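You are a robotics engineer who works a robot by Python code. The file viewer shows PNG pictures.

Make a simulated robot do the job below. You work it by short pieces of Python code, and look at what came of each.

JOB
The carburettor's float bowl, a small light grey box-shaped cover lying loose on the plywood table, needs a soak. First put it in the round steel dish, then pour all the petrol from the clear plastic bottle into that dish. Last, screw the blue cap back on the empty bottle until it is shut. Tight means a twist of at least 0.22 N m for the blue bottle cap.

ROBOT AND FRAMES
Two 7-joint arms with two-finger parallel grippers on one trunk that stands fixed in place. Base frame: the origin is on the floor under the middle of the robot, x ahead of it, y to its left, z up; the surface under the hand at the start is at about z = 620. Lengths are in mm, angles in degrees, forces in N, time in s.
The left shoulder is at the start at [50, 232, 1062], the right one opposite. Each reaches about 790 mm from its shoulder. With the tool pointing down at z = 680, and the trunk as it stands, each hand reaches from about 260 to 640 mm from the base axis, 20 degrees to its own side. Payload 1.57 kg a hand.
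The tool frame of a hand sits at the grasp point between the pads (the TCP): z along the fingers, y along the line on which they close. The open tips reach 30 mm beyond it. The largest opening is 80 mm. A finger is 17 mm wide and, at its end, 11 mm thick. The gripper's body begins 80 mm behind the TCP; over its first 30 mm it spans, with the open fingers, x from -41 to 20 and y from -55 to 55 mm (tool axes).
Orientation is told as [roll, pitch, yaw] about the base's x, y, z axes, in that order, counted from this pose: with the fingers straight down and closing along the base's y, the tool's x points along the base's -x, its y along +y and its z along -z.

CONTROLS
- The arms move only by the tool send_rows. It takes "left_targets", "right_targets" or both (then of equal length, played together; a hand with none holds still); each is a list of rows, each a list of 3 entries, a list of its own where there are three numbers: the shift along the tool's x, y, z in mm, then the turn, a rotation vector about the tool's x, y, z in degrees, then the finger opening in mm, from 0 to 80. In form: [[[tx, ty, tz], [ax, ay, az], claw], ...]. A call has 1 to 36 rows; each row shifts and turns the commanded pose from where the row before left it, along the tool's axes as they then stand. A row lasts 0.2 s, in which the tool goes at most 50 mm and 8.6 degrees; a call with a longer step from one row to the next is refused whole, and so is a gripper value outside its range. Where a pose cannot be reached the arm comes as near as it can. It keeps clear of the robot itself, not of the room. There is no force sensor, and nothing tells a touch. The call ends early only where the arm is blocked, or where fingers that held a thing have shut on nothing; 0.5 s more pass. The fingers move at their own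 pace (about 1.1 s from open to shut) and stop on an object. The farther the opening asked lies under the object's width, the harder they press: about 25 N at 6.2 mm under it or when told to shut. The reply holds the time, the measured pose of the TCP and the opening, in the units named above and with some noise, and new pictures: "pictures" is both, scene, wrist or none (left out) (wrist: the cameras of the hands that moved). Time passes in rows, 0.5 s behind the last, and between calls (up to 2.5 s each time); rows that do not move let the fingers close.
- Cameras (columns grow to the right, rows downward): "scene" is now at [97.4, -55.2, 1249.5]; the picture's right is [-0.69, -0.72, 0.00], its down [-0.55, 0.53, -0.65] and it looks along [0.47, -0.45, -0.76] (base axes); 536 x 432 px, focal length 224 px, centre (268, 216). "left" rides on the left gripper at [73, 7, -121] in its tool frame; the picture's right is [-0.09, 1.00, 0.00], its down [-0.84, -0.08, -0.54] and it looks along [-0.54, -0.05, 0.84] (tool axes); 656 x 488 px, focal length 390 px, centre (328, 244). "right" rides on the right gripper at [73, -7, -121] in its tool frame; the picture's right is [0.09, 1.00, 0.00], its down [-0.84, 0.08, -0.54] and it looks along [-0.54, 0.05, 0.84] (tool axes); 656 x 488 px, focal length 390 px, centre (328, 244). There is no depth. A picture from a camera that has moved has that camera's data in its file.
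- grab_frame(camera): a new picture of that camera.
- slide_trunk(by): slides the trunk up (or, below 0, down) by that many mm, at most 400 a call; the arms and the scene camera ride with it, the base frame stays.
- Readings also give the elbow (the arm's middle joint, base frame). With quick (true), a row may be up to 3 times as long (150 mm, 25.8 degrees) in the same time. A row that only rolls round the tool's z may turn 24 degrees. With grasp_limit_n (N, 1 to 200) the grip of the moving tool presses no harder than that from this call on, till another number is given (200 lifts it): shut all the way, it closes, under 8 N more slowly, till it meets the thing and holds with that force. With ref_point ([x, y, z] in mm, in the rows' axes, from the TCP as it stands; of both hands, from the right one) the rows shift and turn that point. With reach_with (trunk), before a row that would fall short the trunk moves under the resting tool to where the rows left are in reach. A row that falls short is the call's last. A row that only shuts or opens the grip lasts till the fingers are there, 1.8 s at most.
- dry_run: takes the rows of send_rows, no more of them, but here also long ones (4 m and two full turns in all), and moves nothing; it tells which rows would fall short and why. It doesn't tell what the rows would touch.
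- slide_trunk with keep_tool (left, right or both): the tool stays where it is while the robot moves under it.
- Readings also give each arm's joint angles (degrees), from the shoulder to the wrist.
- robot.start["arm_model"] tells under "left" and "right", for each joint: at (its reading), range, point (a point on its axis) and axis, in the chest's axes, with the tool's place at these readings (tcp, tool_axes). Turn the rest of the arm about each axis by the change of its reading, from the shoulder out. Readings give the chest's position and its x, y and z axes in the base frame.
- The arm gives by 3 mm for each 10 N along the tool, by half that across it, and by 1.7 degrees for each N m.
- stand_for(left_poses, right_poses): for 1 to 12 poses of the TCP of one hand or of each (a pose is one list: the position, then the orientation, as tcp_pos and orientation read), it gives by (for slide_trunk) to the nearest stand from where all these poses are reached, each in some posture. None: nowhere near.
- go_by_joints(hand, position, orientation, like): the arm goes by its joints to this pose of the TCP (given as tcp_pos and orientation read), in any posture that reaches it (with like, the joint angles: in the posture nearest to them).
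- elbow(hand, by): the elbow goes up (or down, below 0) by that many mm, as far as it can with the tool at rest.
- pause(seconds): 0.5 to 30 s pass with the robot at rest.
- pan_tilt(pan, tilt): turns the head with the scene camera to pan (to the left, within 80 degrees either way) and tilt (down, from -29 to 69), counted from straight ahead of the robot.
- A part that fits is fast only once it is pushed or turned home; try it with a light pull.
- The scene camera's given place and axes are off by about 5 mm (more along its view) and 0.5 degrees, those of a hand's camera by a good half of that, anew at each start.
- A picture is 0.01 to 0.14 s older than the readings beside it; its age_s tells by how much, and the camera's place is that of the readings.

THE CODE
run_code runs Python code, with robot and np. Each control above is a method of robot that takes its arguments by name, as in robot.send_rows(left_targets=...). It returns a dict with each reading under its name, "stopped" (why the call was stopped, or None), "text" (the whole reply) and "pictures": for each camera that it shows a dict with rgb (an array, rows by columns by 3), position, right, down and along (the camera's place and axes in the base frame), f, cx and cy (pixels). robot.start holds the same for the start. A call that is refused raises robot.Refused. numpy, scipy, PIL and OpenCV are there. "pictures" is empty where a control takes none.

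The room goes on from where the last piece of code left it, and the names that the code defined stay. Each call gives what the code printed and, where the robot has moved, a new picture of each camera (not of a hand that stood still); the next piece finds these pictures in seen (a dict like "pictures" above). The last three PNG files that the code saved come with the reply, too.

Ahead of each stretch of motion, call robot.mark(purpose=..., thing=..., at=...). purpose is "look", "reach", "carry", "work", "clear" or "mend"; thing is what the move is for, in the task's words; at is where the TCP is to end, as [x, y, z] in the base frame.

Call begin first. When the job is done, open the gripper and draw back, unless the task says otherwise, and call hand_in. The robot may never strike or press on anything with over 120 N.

Request:
begin()

```text
The code runs in /workdir/runs/start0.
clock: 0.0
left_tcp_pos: [404.5, -74.2, 1063.7]
left_orientation: [-0.1, 0.0, 0.1]
left_opening: 79.9
left_joint angles: [117.0, -5.5, -84.1, 63.7, -66.7, 104.0, -106.4]
left_elbow: [306.9, 186.3, 1197.8]
right_tcp_pos: [305.5, -323.1, 1011.0]
right_orientation: [0.1, 0.0, 0.0]
right_opening: 80.3
right_joint angles: [-3.6, 116.5, 25.1, 122.2, -56.6, 92.0, -140.4]
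right_elbow: [76.3, -490.9, 1202.1]
trunk travel left (down, up): [-231.0, 212.0]
chest position: [0.2, -0.4, 1062.9]
chest axes: [[1.0, 0.0, 0.0], [0.0, 1.0, 0.0], [0.0, 0.0, 1.0]]
head pan, tilt: [-43.9, 49.7]
at 0 s; pictures: scene, right, left
```

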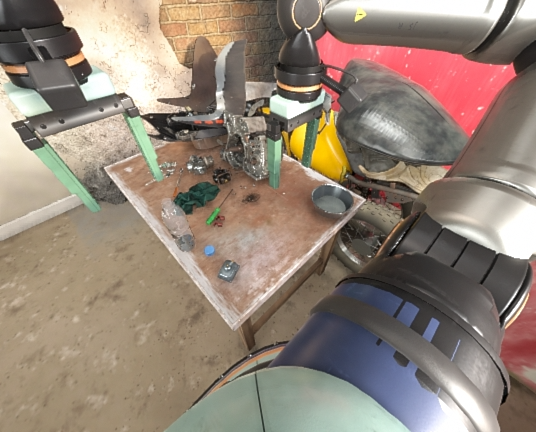

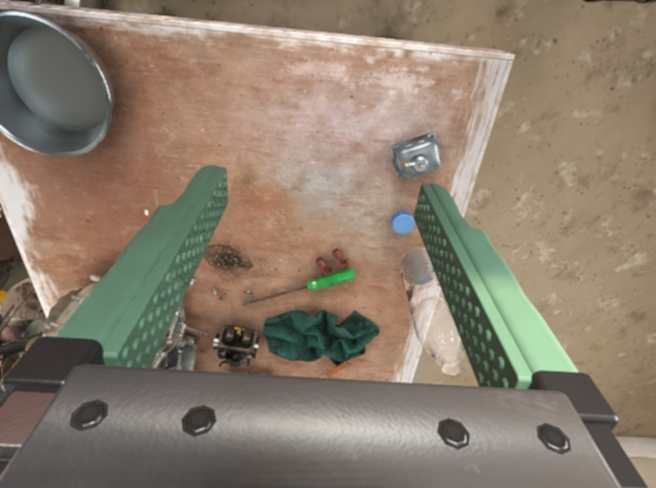

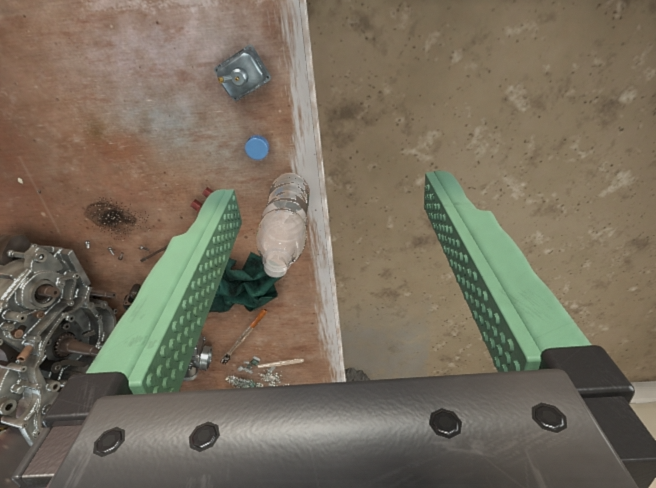

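```python
from PIL import Image
import json
st=robot.start
print(st.keys())
print(st['text'])
for k,p in st['pictures'].items():
    print(k,{a:(np.round(b,4).tolist() if a!='rgb' else b.shape) for a,b in p.items() if not isinstance(b,str)})
    Image.fromarray(p['rgb']).save(f's0_{k}.png')
print(json.dumps(st['arm_model'],default=lambda x:np.array(x).tolist()))
def crop(p,box,name,s=4):
    im=Image.fromarray(p['rgb']).crop(box); im=im.resize((im.width*s,im.height*s),Image.BICUBIC); im.save(name)
P0=st['pictures']
crop(P0['scene'],(90,110,380,350),'a.png',4)
crop(P0['left'],(170,20,360,310),'b.png',4)
crop(P0['right'],(330,100,520,390),'c.png',4)
```

```text
dict_keys(['stopped', 'text', 'clock', 'left_tcp_pos', 'left_orientation', 'left_opening', 'left_joint angles', 'left_elbow', 'right_tcp_pos', 'right_orientation', 'right_opening', 'right_joint angles', 'right_elbow', 'trunk travel left (down, up)', 'chest position', 'chest axes', 'head pan, tilt', 'pictures', 'arm_model'])
clock: 0.0
left_tcp_pos: [404.5, -74.2, 1063.7]
left_orientation: [-0.1, 0.0, 0.1]
left_opening: 79.9
left_joint angles: [117.0, -5.5, -84.1, 63.7, -66.7, 104.0, -106.4]
left_elbow: [306.9, 186.3, 1197.8]
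right_tcp_pos: [305.5, -323.1, 1011.0]
right_orientation: [0.1, 0.0, 0.0]
right_opening: 80.3
right_joint angles: [-3.6, 116.5, 25.1, 122.2, -56.6, 92.0, -140.4]
right_elbow: [76.3, -490.9, 1202.1]
trunk travel left (down, up): [-231.0, 212.0]
chest position: [0.2, -0.4, 1062.9]
chest axes: [[1.0, 0.0, 0.0], [0.0, 1.0, 0.0], [0.0, 0.0, 1.0]]
head pan, tilt: [-43.9, 49.7]
scene {'position': [97.4, -55.2, 1249.5], 'right': [-0.6935, -0.7204, 0.0], 'down': [-0.5493, 0.5288, -0.6471], 'along': [0.4662, -0.4488, -0.7624], 'f': 223.5, 'cx': 268.0, 'cy': 216.0, 'age_s': 0.045, 'rgb': (432, 536, 3)}
right {'position': [231.9, -330.3, 1132.5], 'right': [-0.0927, 0.9957, 0.0012], 'down': [0.8369, 0.0773, 0.5418], 'along': [0.5394, 0.0513, -0.8405], 'f': 389.6, 'cx': 328.0, 'cy': 244.0, 'age_s': 0.034, 'rgb': (488, 656, 3)}
left {'position': [330.5, -68.5, 1184.7], 'right': [0.0899, 0.996, -0.0002], 'down': [0.8375, -0.0755, 0.5412], 'along': [0.539, -0.0488, -0.8408], 'f': 389.6, 'cx': 328.0, 'cy': 244.0, 'age_s': 0.024, 'rgb': (488, 656, 3)}
{"left": {"at": [116.95, -5.51, -84.15, 63.7, -66.75, 104.0, -106.41], "range": [[-66.0, 170.0], [-23.0, 147.0], [-147.0, 147.0], [2.0, 144.0], [-164.0, 164.0], [-115.0, 115.0], [-172.0, 172.0]], "point": [[50.0, 167.7, 0.0], [50.0, 232.1, 0.0], [128.4, 223.6, 39.9], [308.7, 184.0, 133.8], [350.9, 106.3, 163.6], [404.2, -74.0, 210.6], [404.3, -74.0, 155.6]], "axis": [[0.0, -1.0, 0.0], [-0.4533, 0.0, 0.8914], [-0.8873, 0.0959, -0.4512], [0.4422, -0.1015, -0.8912], [-0.2755, 0.9302, -0.2426], [0.9588, 0.284, 0.0004], [-0.0006, 0.0005, 1.0]], "slides": [false, false, false, false, false, false, false], "tcp": [404.4, -74.1, 0.6], "tool_axes": [[-1.0, -0.0016, -0.0006], [-0.0016, 1.0, -0.0005], [0.0006, -0.0005, -1.0]]}, "right": {"at": [-3.56, 116.52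, 25.06, 122.21, -56.63, 91.97, -140.43], "range": [[-66.0, 170.0], [-23.0, 147.0], [-147.0, 147.0], [2.0, 144.0], [-164.0, 164.0], [-115.0, 115.0], [-172.0, 172.0]], "point": [[50.0, -167.7, 0.0], [50.0, -232.1, 0.0], [52.4, -311.1, 39.4], [76.7, -491.8, 137.7], [157.3, -446.8, 151.9], [306.5, -323.4, 158.6], [306.5, -323.3, 103.6]], "axis": [[0.0, -1.0, 0.0], [-0.9981, 0.0, 0.062], [0.0277, -0.8947, 0.4457], [-0.3724, 0.4045, 0.8352], [0.7701, 0.637, 0.0349], [-0.6374, 0.7705, 0.0012], [-0.0003, 0.0013, -1.0]], "slides": [false, false, false, false, false, false, false], "tcp": [306.5, -323.1, -51.4], "tool_axes": [[-1.0, -0.0006, 0.0003], [-0.0006, 1.0, 0.0013], [-0.0003, 0.0013, -1.0]]}}
at 0 s; pictures: a.png, b.png, c.png
```

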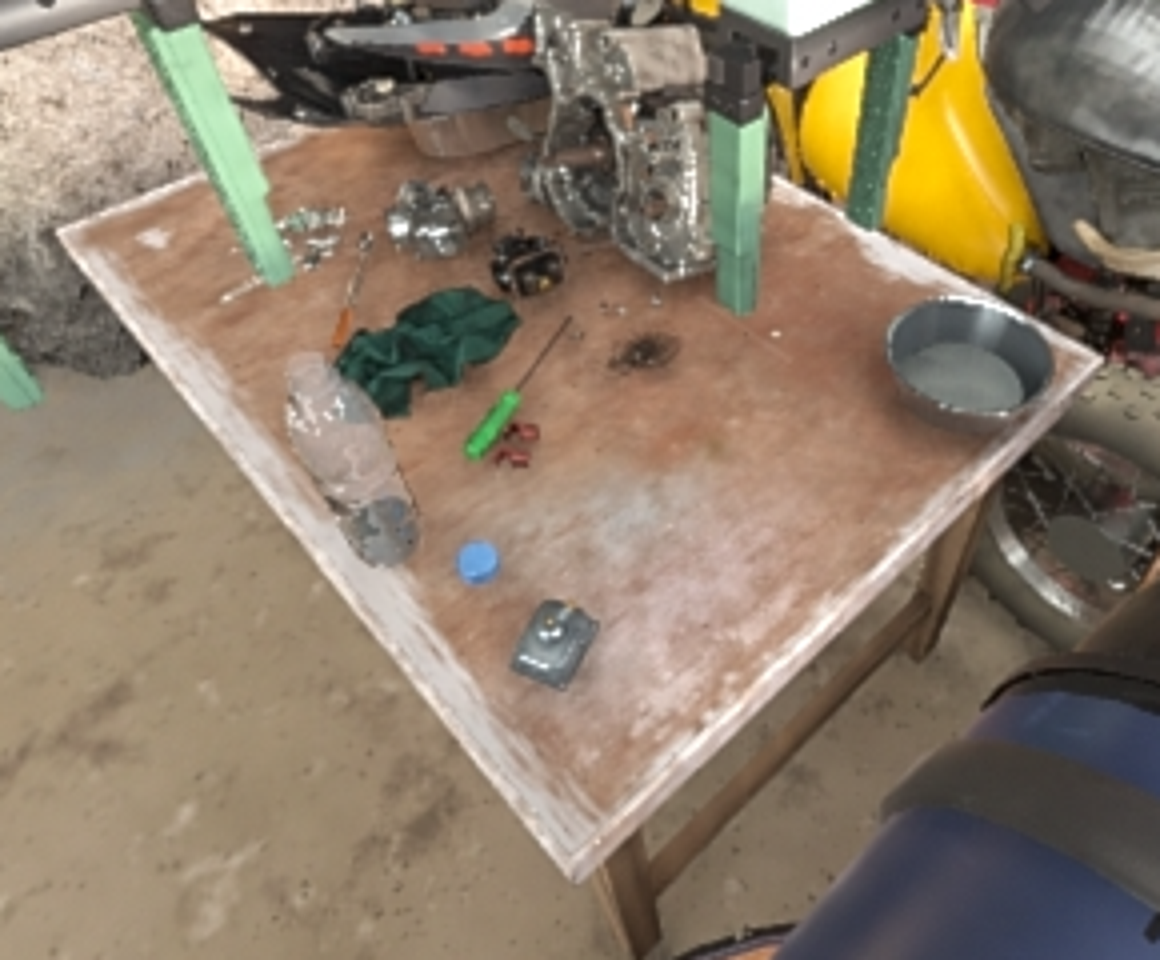

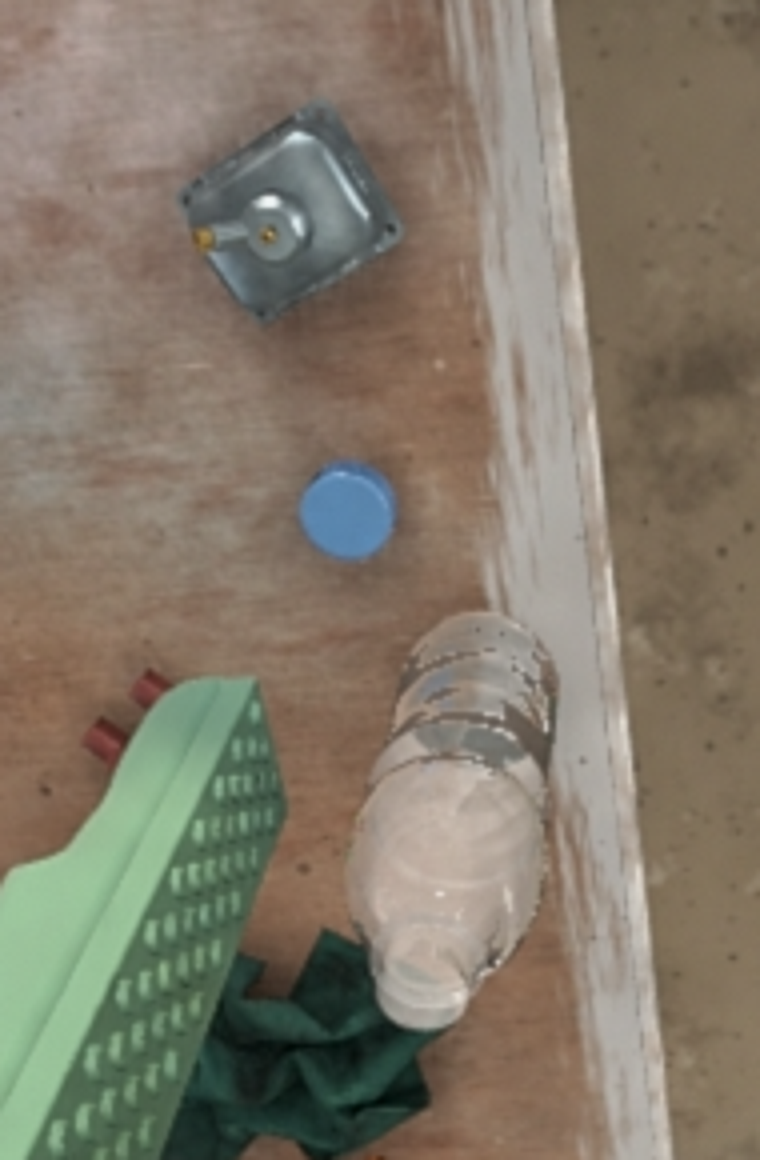

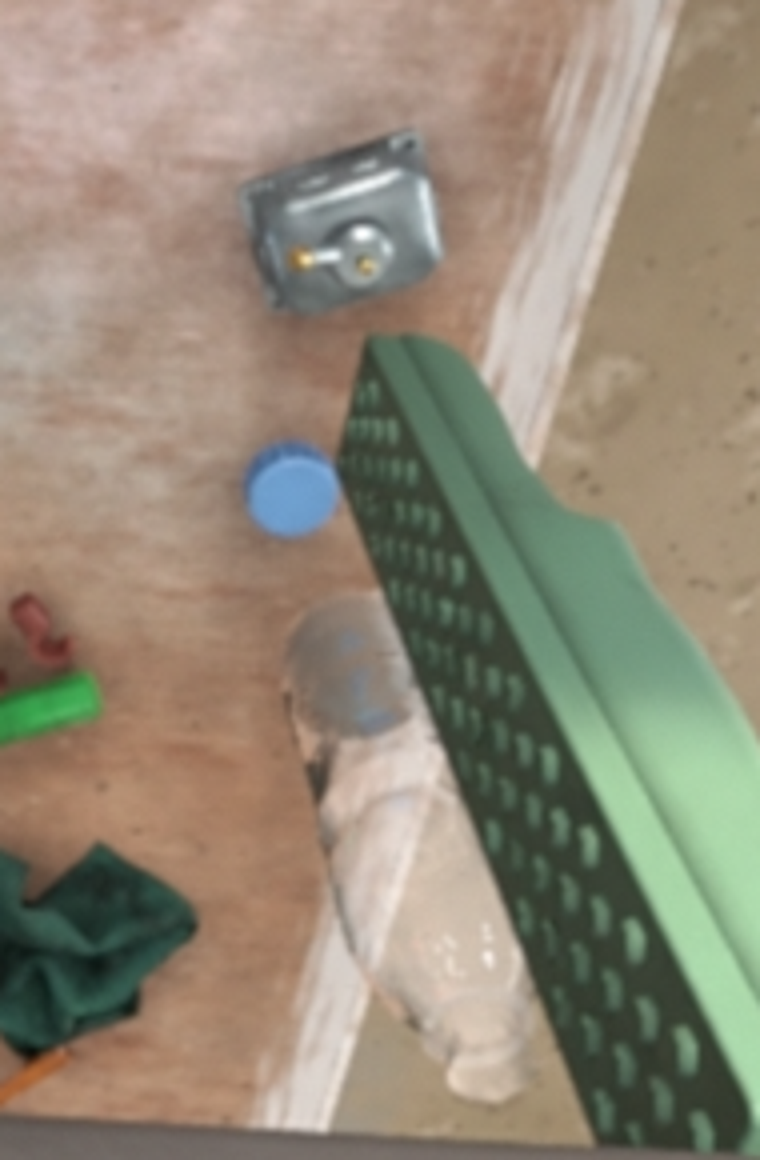

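```python
from scipy.spatial.transform import Rotation as Rot
def ray(p,u,v):
    d=np.array(p['along'])+np.array(p['right'])*(u-p['cx'])/p['f']+np.array(p['down'])*(v-p['cy'])/p['f']
    return np.array(p['position'],float),d/np.linalg.norm(d)
def onz(p,u,v,z):
    o,d=ray(p,u,v); return o+d*(z-o[2])/d[2]
def proj(p,X):
    X=np.array(X,float)-np.array(p['position']); z=X@np.array(p['along'])
    return np.stack([p['cx']+p['f']*(X@np.array(p['right']))/z,p['cy']+p['f']*(X@np.array(p['down']))/z],-1)
def tri(obs):
    A=np.zeros((3,3));b=np.zeros(3)
    for p,u,v in obs:
        o,d=ray(p,u,v);M=np.eye(3)-np.outer(d,d);A+=M;b+=M@o
    X=np.linalg.solve(A,b)
    return X.round(1),[ (proj(p,X)-[u,v]).round(1).tolist() for p,u,v in obs]
S,L,R=P0['scene'],P0['left'],P0['right']
s=lambda x,y:(S,90+x/4,110+y/4)
l=lambda x,y:(L,170+x/4,20+y/4)
r=lambda x,y:(R,330+x/4,100+y/4)
print('cap top',tri([s(478,559),l(347,516),r(293,496)]))
print('bowl screw',tri([s(551,622),l(268,236),r(367,265)]))
print('bowl tube',tri([s(569,606),l(204,239),r(300,260)]))
print('bowl corner near',tri([s(563,690),l(319,97),r(415,130)]))
print('bowl corner -y',tri([s(601,625),l(175,197),r(240,187)]))
print('mouth',tri([s(306,362),l(421,1003),r(486,1082)]))
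print('table corner',tri([s(577,872),(R,514,55)]))
for nm,pt in [('a',(319,97)),('b',(175,197)),('c',(261,325)),('d',(406,232))]:
    print(nm,onz(*l(*pt),623).round(1))
print('bottle base',onz(*s(378,531),625),onz(*r(355,660),625),onz(*l(478,688),625))
crop(R,(0,0,160,180),'a.png',5)
crop(S,(295,170,375,230),'b.png',10)
```

```text
cap top (array([ 514.3, -189.5,  618.7]), [[0.0, -0.9], [1.6, -1.1], [-0.5, -0.5]])
bowl screw (array([ 410.6, -190.8,  648.7]), [[0.1, -0.8], [1.7, -1.6], [-0.8, 0.1]])
bowl tube (array([ 411.6, -211.2,  646.5]), [[0.9, -0.9], [2.7, -0.3], [0.2, 0.0]])
bowl corner near (array([ 377. , -173.1,  610.5]), [[0.9, -0.6], [2.4, -0.7], [-0.1, 0.8]])
bowl corner -y (array([ 402.2, -228.4,  607.2]), [[0.5, -0.9], [2.4, -1.3], [-0.5, 0.2]])
mouth (array([ 589.4, -150.8,  825.1]), [[-0.6, -1.8], [1.5, -1.9], [-0.7, -2.5]])
table corner (array([272.9, -98.9, 609.5]), [[-0.5, -0.3], [-0.1, -1.2]])
a [ 376.5 -174.1  623. ]
b [ 401.5 -227.7  623. ]
c [ 444.4 -208.1  623. ]
d [ 419.2 -152.9  623. ]
bottle base [ 587.83115509 -141.72876242  625.        ] [ 584.14993635 -150.45959902  625.        ] [ 586.94943233 -152.57446265  625.        ]
at 0 s; pictures: a.png, b.png
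```

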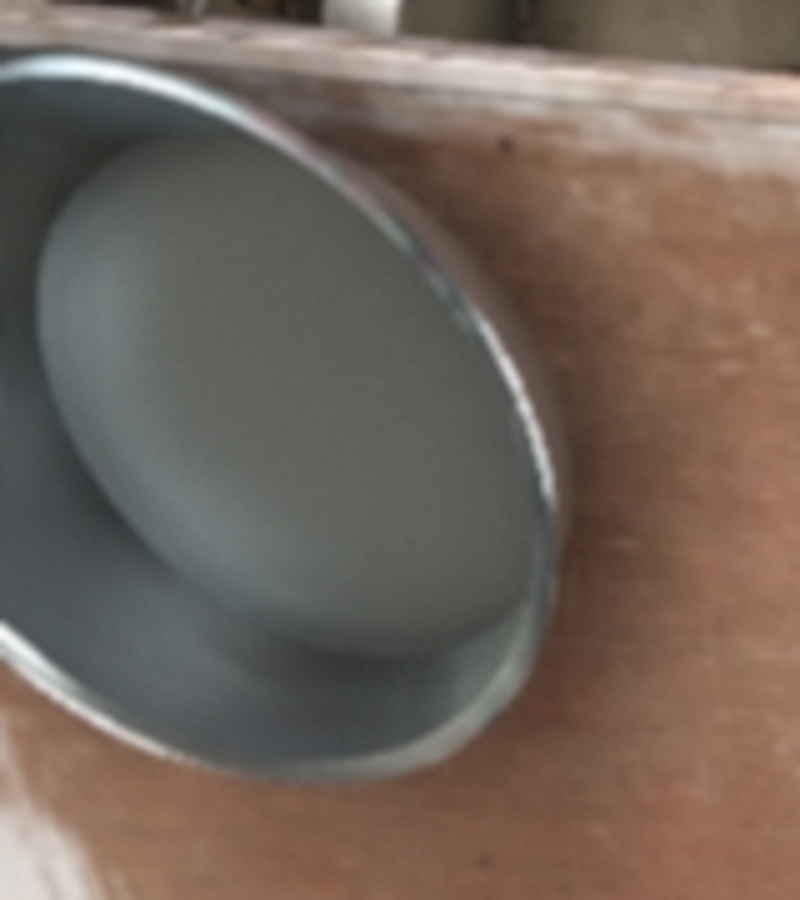

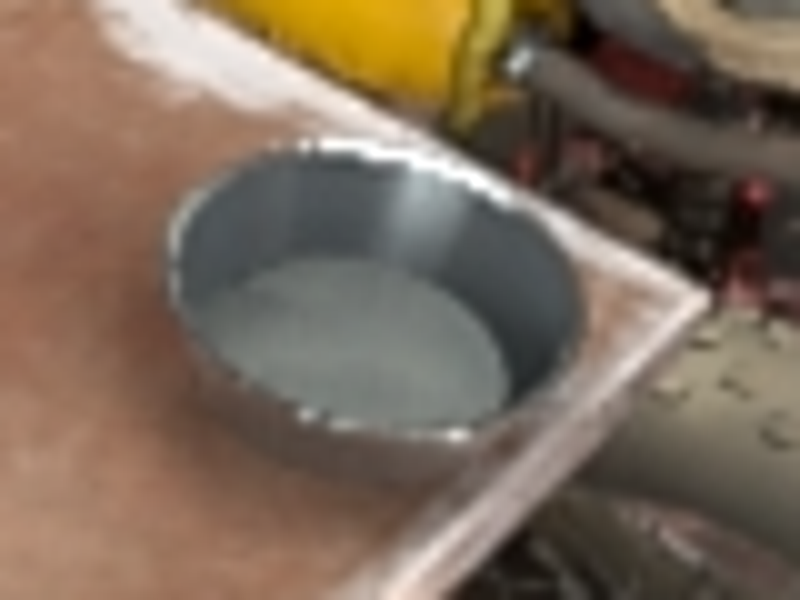

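```python
from scipy.optimize import least_squares
import cv2
def fitcirc(obs,x0,fixz=None):
    th=np.linspace(0,2*np.pi,1440)
    def res(x):
        z=x[2] if fixz is None else fixz
        C=np.stack([x[0]+x[3]*np.cos(th),x[1]+x[3]*np.sin(th),z+0*th],1)
        out=[]
        for p,pts in obs:
            q=proj(p,C);cen=q.mean(0)
            for u in pts:
                u=np.array(u);d=np.linalg.norm(q-u,axis=1);i=d.argmin()
                t=q[(i+1)%1439]-q[i-1 if i else -2];n=np.array([t[1],-t[0]]);n/=np.linalg.norm(n)
                if n@(q[i]-cen)<0:n=-n
                out.append(n@(u-q[i]))
        return np.array(out)
    f=least_squares(res,x0,diff_step=1e-4);return f.x.round(1),np.sqrt((f.fun**2).mean())
rimR=np.array([(10,75),(70,65),(150,80),(230,112),(320,170),(400,235),(480,325),(525,410),(550,500),(548,590),(520,680),(440,755),(330,778),(200,762),(100,718),(10,640)])/5
rimS=np.array([(172,260),(190,205),(250,165),(330,148),(420,158),(500,190),(560,235),(587,310),(560,380),(460,432),(380,430),(305,412),(230,370),(185,315)])/10+[295,170]
print(fitcirc([(R,rimR),(S,rimS)],[340,-680,660,75]))
flR=np.array([(160,140),(80,190),(40,280),(50,400),(110,510),(200,590),(300,645),(400,657),(480,635)])/5
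flS=np.array([(200,310),(250,270),(320,257),(400,268),(470,308),(505,360),(505,400)])/10+[295,170]
print(fitcirc([(R,flR),(S,flS)],[340,-680,615,60]))
# table plane via photo-consistency
def ortho(p,z,xr,yr,step=1.0):
    xs=np.arange(*xr,step);ys=np.arange(*yr,step)
    X,Y=np.meshgrid(xs,ys,indexing='ij');q=proj(p,np.stack([X,Y,z+0*X],-1)).astype(np.float32)
    return cv2.remap(p['rgb'],q[...,0]-.5,q[...,1]-.5,cv2.INTER_CUBIC)
o=np.concatenate([ortho(p,608,(250,900),(-800,-60),1.2) for p in (L,R,S)],1)
Image.fromarray(o).save('a.png')
print('stain',tri([(L,111,217),(R,228,258),s(645,351)]))
print('white speck',tri([(L,20,180),(R,146,212),s(776,333)]))
```

```text
(array([ 367.9, -676. ,  621.7,   83.2]), np.float64(0.7594674350396853))
(array([ 372.6, -692.2,  552.3,   68.1]), np.float64(0.8746117745083195))
stain (array([ 614.6, -460.4,  601.8]), [[2.5, -1.2], [0.1, -0.3], [0.5, -1.1]])
white speck (array([ 538. , -578.8,  602.6]), [[3.5, 0.1], [1.8, -0.7], [1.1, -1.3]])
at 0 s; pictures: a.png
```

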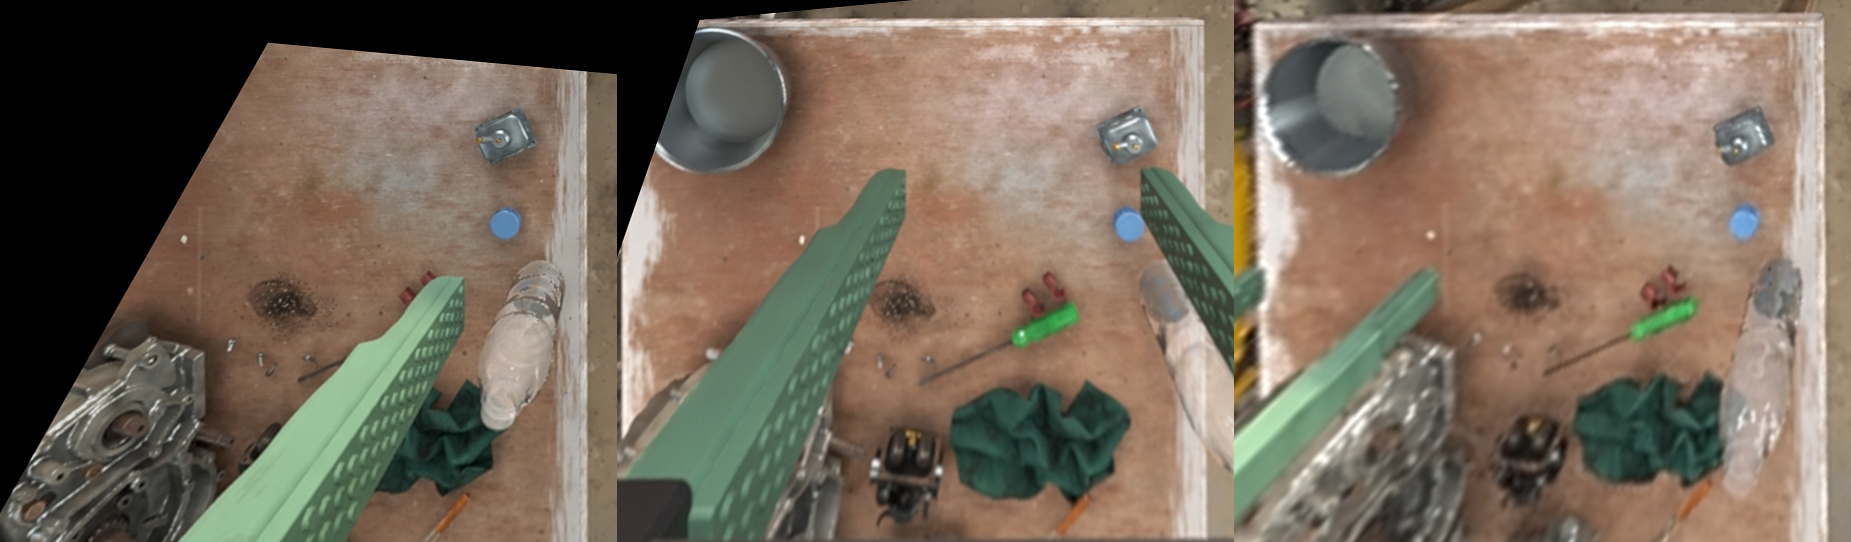

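```python
R0=np.diag([-1.,1,-1])
def o2R(o): return Rot.from_euler('xyz',o,degrees=True).as_matrix()@R0
def R2o(M): return Rot.from_matrix(M@R0.T).as_euler('xyz',degrees=True)
AM=st['arm_model']
def fk(hand,q,chest=(0,0,1062.5),pts=False):
    m=AM[hand];Rm=np.eye(3);t=np.zeros(3);P=[]
    for i in range(7):
        a=np.array(m['axis'][i]);a=a/np.linalg.norm(a);p=np.array(m['point'][i])
        P.append(Rm@p+t+chest)
        Ri=Rot.from_rotvec(a*np.radians(q[i]-m['at'][i])).as_matrix()
        t=Rm@(p-Ri@p)+t;Rm=Rm@Ri
    pos=Rm@np.array(m['tcp'])+t+chest;M=Rm@np.array(m['tool_axes']).T
    return (pos,M,np.array(P)) if pts else (pos,M)
def ik(hand,pos,M,q0,chest=(0,0,1062.5),w=0.02):
    rg=np.array(AM[hand]['range']);q0=np.clip(np.array(q0,float),rg[:,0]+.1,rg[:,1]-.1)
    def res(q):
        p,Mm=fk(hand,q,chest)
        return np.r_[p-pos,np.degrees(Rot.from_matrix(Mm@M.T).as_rotvec())*3,w*(q-q0)]
    f=least_squares(res,q0,bounds=(rg[:,0],rg[:,1]));return f.x,np.linalg.norm(f.fun[:6])
def side(head,down=0,roll=0):
    # tool z along heading, pitched down; camera (tool x) up; then roll about tool z
    h=np.radians(head);d=np.radians(down)
    z=np.array([np.cos(h)*np.cos(d),np.sin(h)*np.cos(d),-np.sin(d)])
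    x=np.array([np.cos(h)*np.sin(d),np.sin(h)*np.sin(d),np.cos(d)])
    return np.stack([x,np.cross(z,x),z],1)@Rot.from_euler('z',roll,degrees=True).as_matrix()
g=robot.grab_frame(camera='right');print(g.keys());print(g['text'])
def row(p0,M0,p1,M1,op):
    return [(M0.T@(np.array(p1)-p0)).tolist(),np.degrees(Rot.from_matrix(M0.T@M1).as_rotvec()).tolist(),float(op)]
def rows_of(poses):
    return [row(a[0],a[1],b[0],b[1],b[2]) for a,b in zip(poses[:-1],poses[1:])]
A=lambda *x:np.array(x,float)
pR=(A(*st['right_tcp_pos']),o2R(st['right_orientation']),80)
seq=[pR,(A(411,-191,740),o2R([0,0,-65]),70),(A(411,-191,645),o2R([0,0,-65]),70),(A(411,-191,740),o2R([0,0,-65]),70),(A(360,-655,740),o2R([0,0,-150]),70),(A(360,-655,648),o2R([0,0,-150]),70),(A(360,-655,760),o2R([0,0,-150]),70),(A(490,-190,730),side(20,0),80),(A(589,-151,715),side(20,0),80)]
d=robot.dry_run(right_targets=rows_of(seq));print(d)
q=st['right_joint angles']
for p,M,o in seq:
    q,e=ik('right',p,M,q);print(p,q.round(0),round(e,1),fk('right',q,pts=True)[2][3].round(0))
```

```text
dict_keys(['stopped', 'text', 'taken', 'pictures'])
taken
{'stopped': None, 'text': 'right hand would fall short: row 1, 2, 3, 5, 6 (row 1: joint 1, 2 at its end (1 is at the shoulder); short by 18.0 mm and 4.0 degrees; another posture of the arm reaches the last pose; with reach_with the robot looks for a place from which the rows are in reach)', 'right hand would fall short': 'row 1, 2, 3, 5, 6 (row 1: joint 1, 2 at its end (1 is at the shoulder); short by 18.0 mm and 4.0 degrees; another posture of the arm reaches the last pose; with reach_with the robot looks for a place from which the rows are in reach)', 'pictures': {}}
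[ 305.5 -323.1 1011. ] [  -3.  116.   25.  122.  -57.   92. -140.] 0.0 [  76. -492. 1199.]
[ 411. -191.  740.] [-66. 147.  36. 109. -81.  44. -52.] 13.4 [ 288. -383. 1151.]
[ 411. -191.  645.] [-66. 147.  21. 112. -91.  22. -47.] 74.8 [ 287. -386. 1148.]
[ 411. -191.  740.] [-66. 147.  36. 109. -81.  44. -52.] 13.4 [ 288. -383. 1151.]
[ 360. -655.  740.] [-66. 112.  14.  53. -44.  57. -65.] 0.1 [ 165. -502. 1092.]
[ 360. -655.  648.] [-66. 114.   0.  67. -37.  31. -64.] 43.1 [ 166. -502. 1092.]
[ 360. -655.  760.] [-58. 117.  -0.  55. -34.  56. -68.] 0.0 [ 174. -495. 1116.]
[ 490. -190.  730.] [ -66.  147.    2.  111.  117.   55. -172.] 112.8 [ 284. -392. 1145.]
[ 589. -151.  715.] [ -66.  147.   14.  101.  118.   36. -172.] 143.2 [ 286. -388. 1146.]
at 0 s; pictures: scene
```

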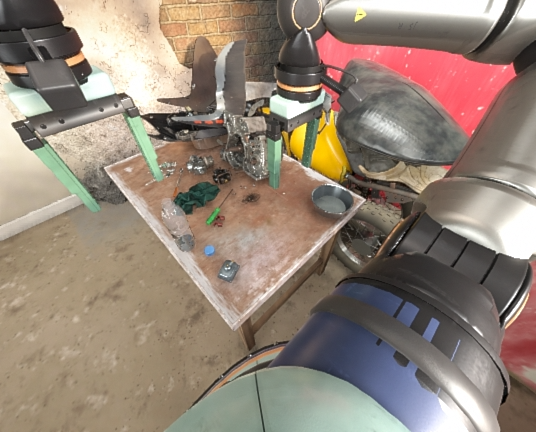

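```python
rng=np.random.default_rng(0)
def postures(hand,pos,M,n=40,chest=(0,0,1062.5)):
    rg=np.array(AM[hand]['range']);out=[]
    for i in range(n):
        q,e=ik(hand,pos,M,rng.uniform(rg[:,0],rg[:,1])*.8,chest,w=0.005)
        if e<1 and all(np.abs(q-o).max()>12 for o in out): out.append(q)
    out.sort(key=lambda q:q[1])
    for q in out: print('   ',q.round(0),'elbow',fk(hand,q,chest,True)[2][3].round(0),'margin',np.minimum(q-rg[:,0],rg[:,1]-q).min().round(0))
    return out
for nm,p,M in [('prebowl',A(411,-191,750),o2R([0,0,-65])),('dish',A(360,-655,648),o2R([0,0,-150])),('bottle',A(589,-151,715),side(10,0)),('cap',A(514,-189,638),o2R([0,0,10])),('screw',A(590,-151,845),o2R([0,0,10]))]:
    print(nm);postures('right',p,M,20)
```

```text
prebowl
    [  34.   29.  -35.  107.   46. -115.  109.] elbow [ 210. -363.  852.] margin 0.0
    [  43.   37.  -49.  107.   57. -106.  117.] elbow [ 226. -398.  893.] margin 9.0
    [ 101.   40. -125.  107.   91.  -61.  129.] elbow [ 285. -407. 1098.] margin 22.0
    [  91.   44. -112.  107.  -95.   70.  -51.] elbow [ 276. -422. 1060.] margin 35.0
    [  58.   44.  -69.  107. -113.   94.  -57.] elbow [ 244. -423.  948.] margin 21.0
dish
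    [ 58.  31.  93.  36. -62. -77.  79.] elbow [ 255. -400.  933.] margin 34.0
    [ 52.  31.  79.  36. -46. -81.  82.] elbow [ 242. -401.  915.] margin 34.0
    [ 63.  31. 104.  37. -75. -72.  77.] elbow [ 263. -402.  949.] margin 35.0
    [ 50.  31.  76.  37. 138.  82. -97.] elbow [ 238. -402.  911.] margin 26.0
    [  75.   37.  134.   37.   68.   60. -102.] elbow [ 266. -421.  992.] margin 13.0
    [ 34.  41.  33.  36.   9. -87.  99.] elbow [ 183. -433.  893.] margin 28.0
    [ 80.  41. 147.  37.  50.  56. -99.] elbow [ 258. -434. 1007.] margin 0.0
    [ 29.  54.  -6.  36.  50. -80. 111.] elbow [ 152. -469.  919.] margin 34.0
    [  31.   59.  -23.   37. -116.   76.  -66.] elbow [ 148. -480.  935.] margin 35.0
    [ 39.  64. -50.  36.  84. -70. 116.] elbow [ 150. -490.  959.] margin 34.0
    [ 47.  66. -69.  37. -84.  65. -64.] elbow [ 155. -493.  974.] margin 35.0
    [ 49.  66. -74.  36.  99. -65. 116.] elbow [ 157. -494.  977.] margin 34.0
bottle
    [  10.  -23.   23.   75.  -90.   28. -118.] elbow [ 115. -124.  796.] margin 0.0
    [ 10. -23.  23.  75.  90. -28.  62.] elbow [ 116. -124.  796.] margin 0.0
    [  7.  -3.  -5.  75. 148.  -9.  30.] elbow [ 104. -216.  773.] margin 16.0
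    [   7.   -1.   -7.   75.  -20.    8. -160.] elbow [ 105. -223.  773.] margin 12.0
    [   8.    3.  -13.   75. -164.   -8.  -11.] elbow [ 108. -242.  773.] margin 0.0
    [ 18.  21. -43.  75.  88.  26. 123.] elbow [ 148. -327.  801.] margin 44.0
    [ 23.  26. -55.  75. -83. -34. -57.] elbow [ 168. -347.  817.] margin 49.0
    [ 31.  30. -69.  75. 105.  41. 126.] elbow [ 192. -362.  839.] margin 46.0
    [  53.   31. -106.   75.  -56.  -60.  -44.] elbow [ 258. -365.  901.] margin 41.0
    [ 43.  32. -88.  75. -65. -52. -49.] elbow [ 228. -370.  871.] margin 55.0
cap
    [ 39. -23.  31.  64. 144.  91. 155.] elbow [ 235. -127.  858.] margin 0.0
    [ 39. -23.  31.  64. -36. -91. -25.] elbow [ 235. -127.  858.] margin 0.0
    [ 35. -15.  16.  64. -21. -95. -17.] elbow [ 230. -162.  839.] margin 8.0
    [ 34.  -5.  -1.  64.  -3. -98.  -7.] elbow [ 229. -207.  830.] margin 17.0
    [ 36.   8. -23.  64.  20. -96.   7.] elbow [ 239. -265.  838.] margin 19.0
    [  85.   20. -129.   64.  -74.   51. -150.] elbow [ 329. -319. 1023.] margin 18.0
    [ 55.  25. -70.  64.  60. -79.  26.] elbow [ 279. -339.  910.] margin 36.0
    [  70.   26. -100.   64.   81.  -66.   31.] elbow [ 306. -344.  967.] margin 47.0
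screw
    [ 70. -23.  35.  48. 137. 108. 162.] elbow [ 314. -128.  983.] margin 0.0
    [ 108.  -23.  145.   48. -137.  -71.  -18.] elbow [ 317. -128. 1134.] margin 0.0
    [  70.  -23.   35.   48.  -43. -107.  -18.] elbow [ 314. -128.  983.] margin 0.0
    [  66.   -3.  -15.   48.   13. -113.    4.] elbow [ 327. -212.  962.] margin 2.0
    [ 109.    4. -147.   48.  -35.   69. -168.] elbow [ 334. -243. 1142.] margin 0.0
    [  70.    5.  -36.   48.   37. -109.   13.] elbow [ 332. -247.  978.] margin 6.0
    [ 85.  14. -79.  48.  80. -94.  22.] elbow [ 339. -287. 1039.] margin 21.0
    [  93.   15. -100.   48.  -82.   85. -157.] elbow [ 340. -287. 1075.] margin 15.0
at 0 s; pictures: none, as the robot has not moved
```

```python
q0=np.array(st['right_joint angles'])
def jpath(hand,q0,q1,n=11,chest=(0,0,1062.5)):
    for t in np.linspace(0,1,n):
        p,M,P=fk(hand,np.array(q0)+(np.array(q1)-q0)*t,chest,True)
        print(round(t,1),'tcp',p.round(0),'z',M[:,2].round(2),'cam',(p+M@A(73,0,-121)).round(0),'wr',P[5].round(0),'el',P[3].round(0))
for seed in ([70,46,-85,107,-103,85,-57],[91,44,-112,107,-95,70,-51]):
    q1,e=ik('right',A(411,-191,750),o2R([0,0,-65]),seed);print(q1.round(1),e)
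    jpath('right',q0,q1)
```

```text
[  70.4   45.9  -85.3  106.8 -105.8   85.   -53.9] 0.0008984133445835356
0.0 tcp [ 306. -323. 1011.] z [-0.  0. -1.] cam [ 234. -323. 1132.] wr [ 307. -323. 1221.] el [  77. -492. 1200.]
0.1 tcp [ 314. -352.  989.] z [ 0.02  0.07 -1.  ] cam [ 240. -342. 1109.] wr [ 309. -367. 1198.] el [  63. -508. 1166.]
0.2 tcp [ 321. -369.  959.] z [ 0.04  0.14 -0.99] cam [ 251. -353. 1081.] wr [ 313. -398. 1167.] el [  57. -520. 1129.]
0.3 tcp [ 329. -374.  925.] z [ 0.04  0.2  -0.98] cam [ 267. -353. 1050.] wr [ 322. -415. 1130.] el [  61. -526. 1092.]
0.4 tcp [ 340. -365.  888.] z [ 0.02  0.25 -0.97] cam [ 287. -343. 1018.] wr [ 335. -416. 1092.] el [  74. -526. 1057.]
0.5 tcp [ 352. -344.  854.] z [-0.    0.28 -0.96] cam [ 309. -321.  986.] wr [ 352. -402. 1056.] el [  95. -522. 1026.]
0.6 tcp [ 365. -315.  823.] z [-0.03  0.28 -0.96] cam [ 331. -289.  958.] wr [ 371. -374. 1025.] el [ 122. -512. 1002.]
0.7 tcp [ 377. -280.  798.] z [-0.05  0.26 -0.96] cam [ 350. -250.  933.] wr [ 389. -335. 1000.] el [ 154. -497.  985.]
0.8 tcp [ 389. -246.  777.] z [-0.07  0.2  -0.98] cam [ 364. -206.  911.] wr [ 402. -288.  982.] el [ 189. -478.  978.]
0.9 tcp [ 399. -215.  761.] z [-0.05  0.11 -0.99] cam [ 374. -163.  890.] wr [ 410. -239.  970.] el [ 224. -456.  980.]
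1.0 tcp [ 411. -191.  750.] z [-0.  0. -1.] cam [ 380. -125.  871.] wr [ 411. -191.  960.] el [ 257. -430.  990.]
[  91.3   43.7 -111.7  106.8  -95.3   69.8  -51. ] 5.187199963302321e-05
0.0 tcp [ 306. -323. 1011.] z [-0.  0. -1.] cam [ 234. -323. 1132.] wr [ 307. -323. 1221.] el [  77. -492. 1200.]
0.1 tcp [ 314. -349.  987.] z [ 0.03  0.11 -0.99] cam [ 240. -342. 1107.] wr [ 308. -371. 1196.] el [  59. -509. 1165.]
0.2 tcp [ 323. -361.  955.] z [ 0.05  0.21 -0.98] cam [ 253. -351. 1077.] wr [ 312. -404. 1160.] el [  53. -520. 1126.]
0.3 tcp [ 334. -356.  919.] z [ 0.06  0.29 -0.95] cam [ 271. -347. 1045.] wr [ 322. -418. 1120.] el [  60. -526. 1087.]
0.4 tcp [ 348. -336.  884.] z [ 0.04  0.36 -0.93] cam [ 293. -329. 1014.] wr [ 339. -413. 1079.] el [  78. -526. 1053.]
0.5 tcp [ 361. -305.  851.] z [ 0.01  0.4  -0.91] cam [ 317. -299.  985.] wr [ 359. -390. 1043.] el [ 105. -520. 1026.]
0.6 tcp [ 373. -267.  823.] z [-0.03  0.41 -0.91] cam [ 338. -260.  960.] wr [ 379. -353. 1015.] el [ 139. -508. 1010.]
0.7 tcp [ 382. -230.  800.] z [-0.06  0.37 -0.93] cam [ 354. -216.  938.] wr [ 395. -308.  994.] el [ 177. -492. 1005.]
0.8 tcp [ 388. -201.  779.] z [-0.08  0.29 -0.95] cam [ 364. -175.  916.] wr [ 405. -261.  980.] el [ 214. -472. 1012.]
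0.9 tcp [ 397. -187.  762.] z [-0.06  0.16 -0.99] cam [ 372. -142.  893.] wr [ 409. -221.  969.] el [ 248. -448. 1031.]
1.0 tcp [ 411. -191.  750.] z [ 0. -0. -1.] cam [ 380. -125.  871.] wr [ 411. -191.  960.] el [ 276. -422. 1060.]
at 0 s; pictures: none, as the robot has not moved
```

```python
robot.mark(purpose='reach',thing="carburettor's float bowl",at=[411,-191,740])
d=robot.go_by_joints(hand='right',position=[411,-191,740],orientation=[0,0,-65],like=[69,45,-85,106,-105,84,-54])
print(d['text'])
```

```text
clock: 3.7
left_tcp_pos: [404.4, -74.2, 1063.8]
left_orientation: [-0.1, 0.0, 0.1]
left_opening: 79.9
left_joint angles: [117.0, -5.5, -84.1, 63.6, -66.7, 104.0, -106.4]
left_elbow: [306.9, 186.3, 1197.8]
right_tcp_pos: [411.4, -190.1, 739.9]
right_orientation: [0.1, -0.2, -64.8]
right_opening: 80.3
right_joint angles: [68.4, 45.5, -84.4, 106.2, -107.5, 84.7, -54.4]
right_elbow: [255.0, -427.2, 984.0]
trunk travel left (down, up): [-231.0, 212.0]
chest position: [0.1, -0.4, 1062.5]
chest axes: [[1.0, 0.0, 0.0001], [0.0, 1.0, 0.0], [-0.0001, 0.0, 1.0]]
head pan, tilt: [-43.9, 49.7]
at 4 s; pictures: scene, right
```

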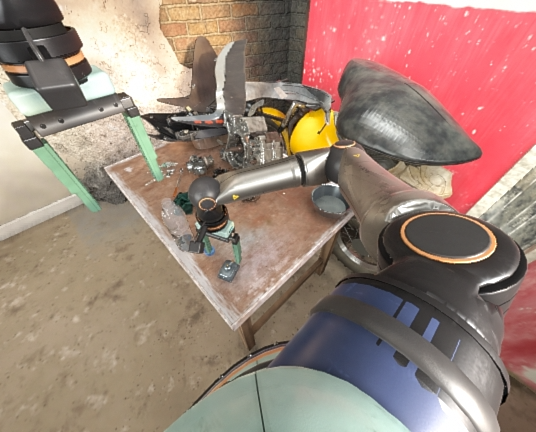

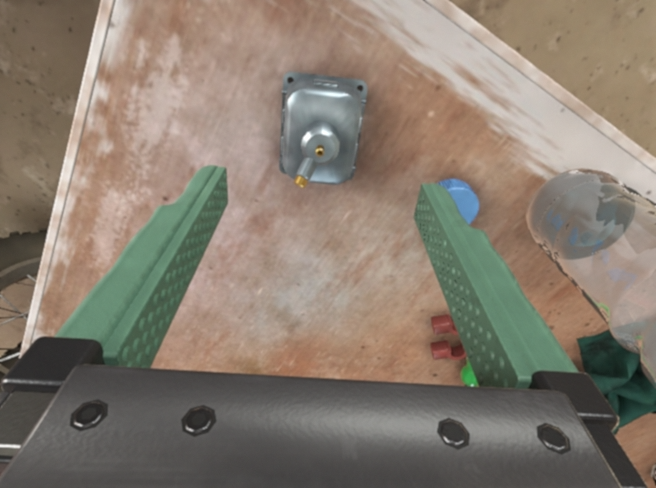

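```python
def avg(cam,n=6):
    ps=[robot.grab_frame(camera=cam)['pictures'][cam] for i in range(n)]
    p=dict(ps[0]);p['rgb']=np.mean([x['rgb'] for x in ps],0).round().astype(np.uint8)
    for k in('position','right','down','along'):p[k]=np.mean([x[k] for x in ps],0)
    p['sd']=np.std([x['position'] for x in ps],0),np.degrees(np.std([x['right'] for x in ps],0))
    return p
R1=avg('right');S1=avg('scene');L1=avg('left');print(R1['position'],R1['sd'])
crop(R1,(260,55,390,205),'a.png',7)
crop(L1,(200,35,285,115),'b.png',11)
crop(R,(380,120,455,190),'c.png',12)
```

```text
[ 373.2 -126.5  861.3] (array([0.00000000e+00, 0.00000000e+00, 1.13686838e-13]), array([0., 0., 0.]))
at 4 s; pictures: a.png, b.png, c.png
```

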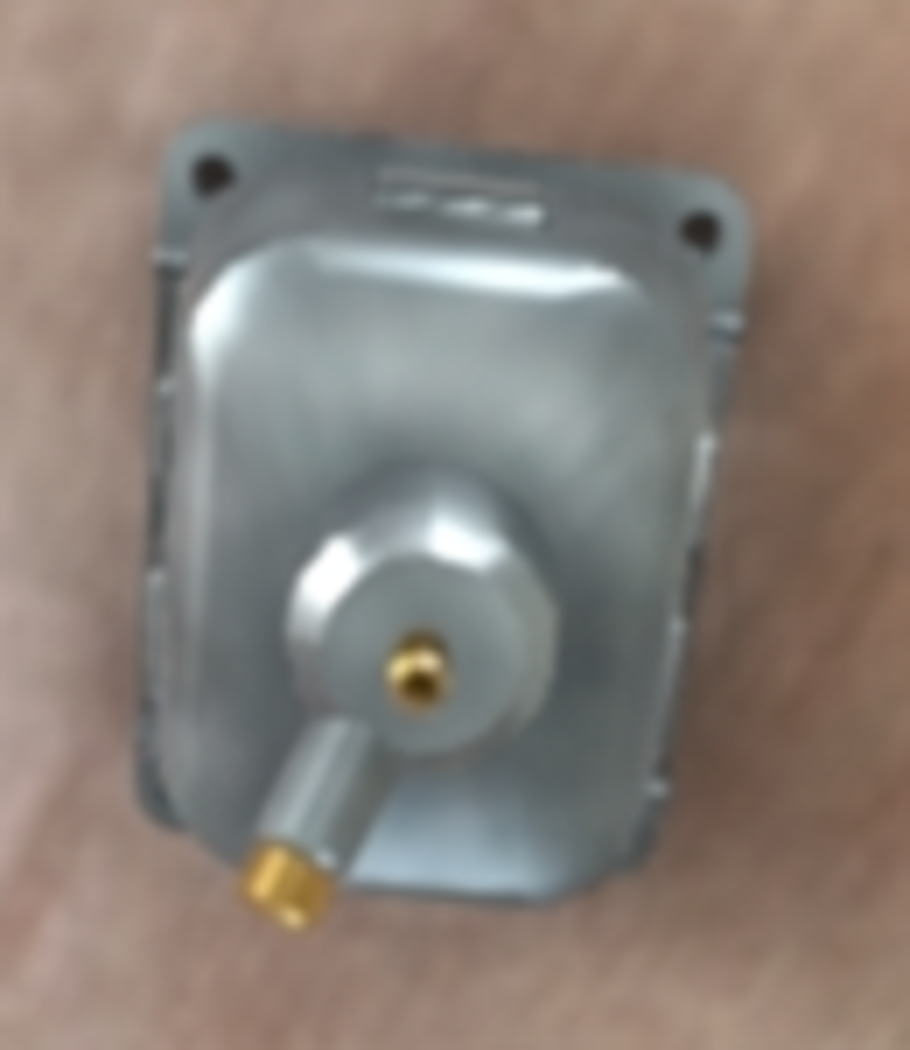

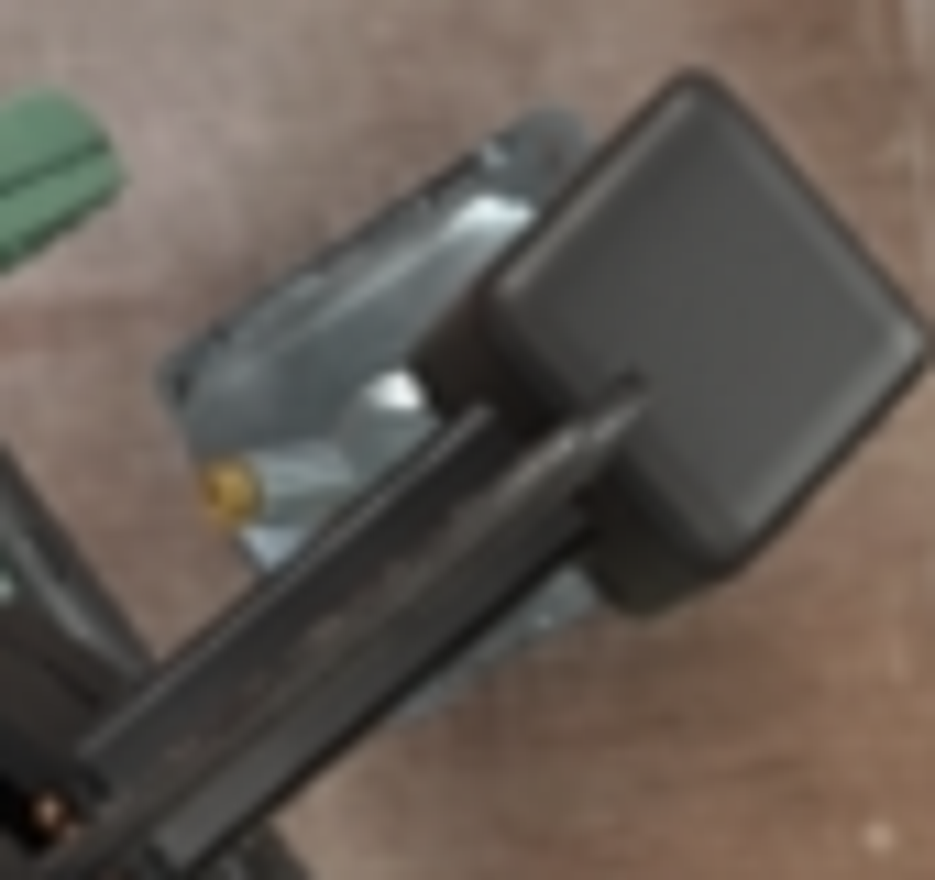

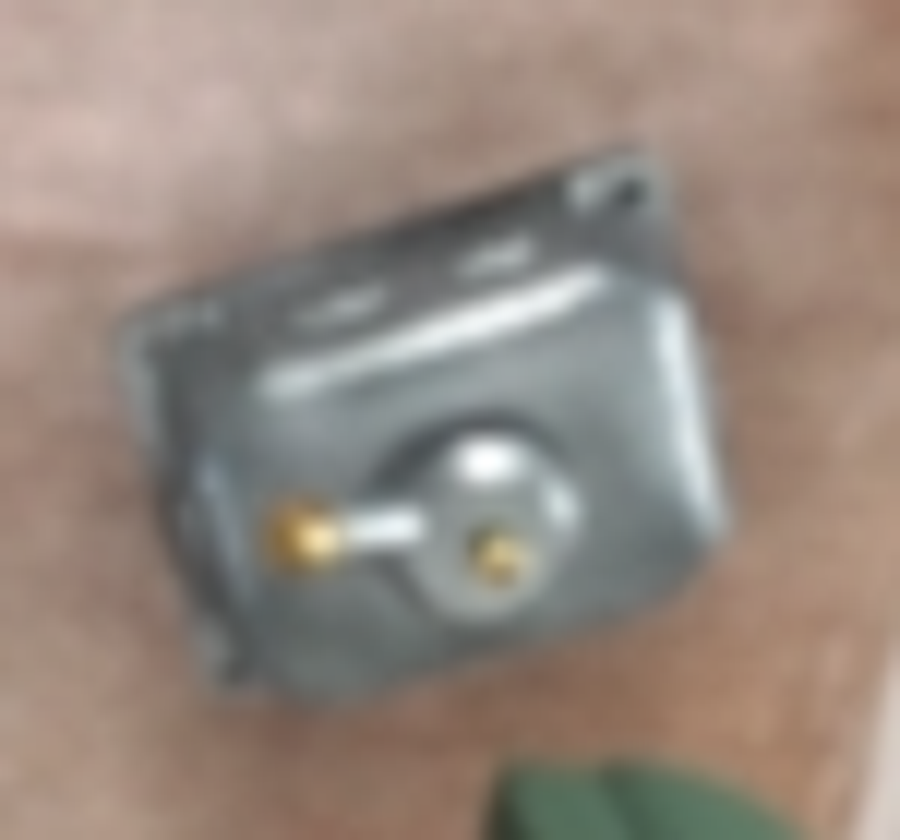

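```python
r1=lambda x,y:(R1,260+x/7,55+y/7)
r0=lambda x,y:(R,380+x/12,120+y/12)
print('screw',tri([r1(418,678),r0(498,560),l(268,236)]))
print('tube',tri([r1(288,885),r0(305,538),l(204,239)]))
print('hole a',tri([r1(212,173),r0(628,190)]))
print('hole d',tri([r1(701,231),l(391,230)]))
for z in (608,612):
    print(z,[onz(*r1(*p),z).round(1) for p in [(212,173),(701,231),(163,200),(136,770),(752,240),(660,830),(460,141)]])
def matches(pa,pb,z,xr,yr,win=40,srch=12,step=25,thr=.75):
    a=ortho(pa,z,xr,yr);b=ortho(pb,z,xr,yr)
    def hp(i):
        g=cv2.cvtColor(i,cv2.COLOR_RGB2GRAY).astype(np.float32);return cv2.GaussianBlur(g,(0,0),1.6)-cv2.GaussianBlur(g,(0,0),7)
    ga,gb=hp(a),hp(b);out=[];h=win//2
    def ok(i):
        i=i.astype(int);return (i[...,0]-i[...,1]>-2).all() and i.sum(2).min()>230
    for i in range(h+srch,a.shape[0]-h-srch,step):
        for j in range(h+srch,a.shape[1]-h-srch,step):
            if not(ok(a[i-h-6:i+h+6,j-h-6:j+h+6]) and ok(b[i-h-6:i+h+6,j-h-6:j+h+6])):continue
            m=cv2.matchTemplate(gb[i-h-srch:i+h+srch,j-h-srch:j+h+srch],ga[i-h:i+h,j-h:j+h],cv2.TM_CCOEFF_NORMED)
            k=np.unravel_index(m.argmax(),m.shape)
            if m[k]<thr or min(k)==0 or max(k)==2*srch:continue
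            di=k[0]-srch+.5*(m[k[0]-1,k[1]]-m[k[0]+1,k[1]])/(m[k[0]-1,k[1]]-2*m[k]+m[k[0]+1,k[1]])
            dj=k[1]-srch+.5*(m[k[0],k[1]-1]-m[k[0],k[1]+1])/(m[k[0],k[1]-1]-2*m[k]+m[k[0],k[1]+1])
            X=A(xr[0]+i,yr[0]+j,z);out.append((proj(pa,X),proj(pb,X+[di,dj,0]),X,(di,dj)))
    return out
for nm,pa,pb in [('R-R1',R,R1),('L-R1',L,R1),('L-R',L,R),('R-S',R,S1)]:
    mm=matches(pa,pb,608,(280,600),(-620,-125))
    best=min((np.sqrt(np.mean([np.sum((onz(pa,*a,z)-onz(pb,*b,z))**2) for a,b,_,_ in mm])),z) for z in np.arange(590,630,.5))
    print(nm,len(mm),np.median([m[3] for m in mm],0).round(1),best)
# fingertips in right camera
pc,Mc=A(*d['right_tcp_pos']),o2R(d['right_orientation'])
for y in(-40,40):
    for x in (8.5,-8.5): print(x,y,proj(R1,pc+Mc@A(x,y,30)).round(1))
crop(R1,(180,140,500,260),'a.png',4)
crop(R1,(500,150,656,400),'b.png',4)
```

```text
screw (array([ 409. , -192. ,  655.4]), [[3.2, 1.3], [-0.1, 0.3], [-0.5, -1.9]])
tube (array([ 408.6, -212.9,  654.5]), [[2.9, 1.0], [0.0, 0.1], [-0.6, -1.6]])
hole a (array([ 377.7, -175.7,  617.6]), [[1.0, 1.6], [0.5, -0.6]])
hole d (array([ 424.7, -165.6,  568.6]), [[1.5, 2.6], [0.4, -1.4]])
608 [array([ 376.9, -177.1,  608. ]), array([ 416.2, -159.5,  608. ]), array([ 374.2, -181.3,  608. ]), array([ 395.8, -229.5,  608. ]), array([ 420.4, -157.9,  608. ]), array([ 443.4, -208.7,  608. ]), array([ 394.2, -163.9,  608. ])]
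612 [array([ 376.9, -176.3,  612. ]), array([ 415.5, -159. ,  612. ]), array([ 374.2, -180.4,  612. ]), array([ 395.4, -227.9,  612. ]), array([ 419.7, -157.4,  612. ]), array([ 442.3, -207.4,  612. ]), array([ 393.8, -163.4,  612. ])]
R-R1 39 [-1.6 -6.5] (np.float64(1.1032234865477346), np.float64(616.0))
L-R1 35 [-2.3 -4.8] (np.float64(3.644237600802738), np.float64(618.0))
L-R 71 [-1.   1.8] (np.float64(1.709391340180354), np.float64(610.5))
R-S 90 [-0.2  7.5] (np.float64(4.440945799022568), np.float64(593.0))
8.5 -40 [234.4 170.1]
-8.5 -40 [235.8 206.7]
8.5 40 [424.9 186.6]
-8.5 40 [416.3 221.5]
at 4 s; pictures: a.png, b.png
```

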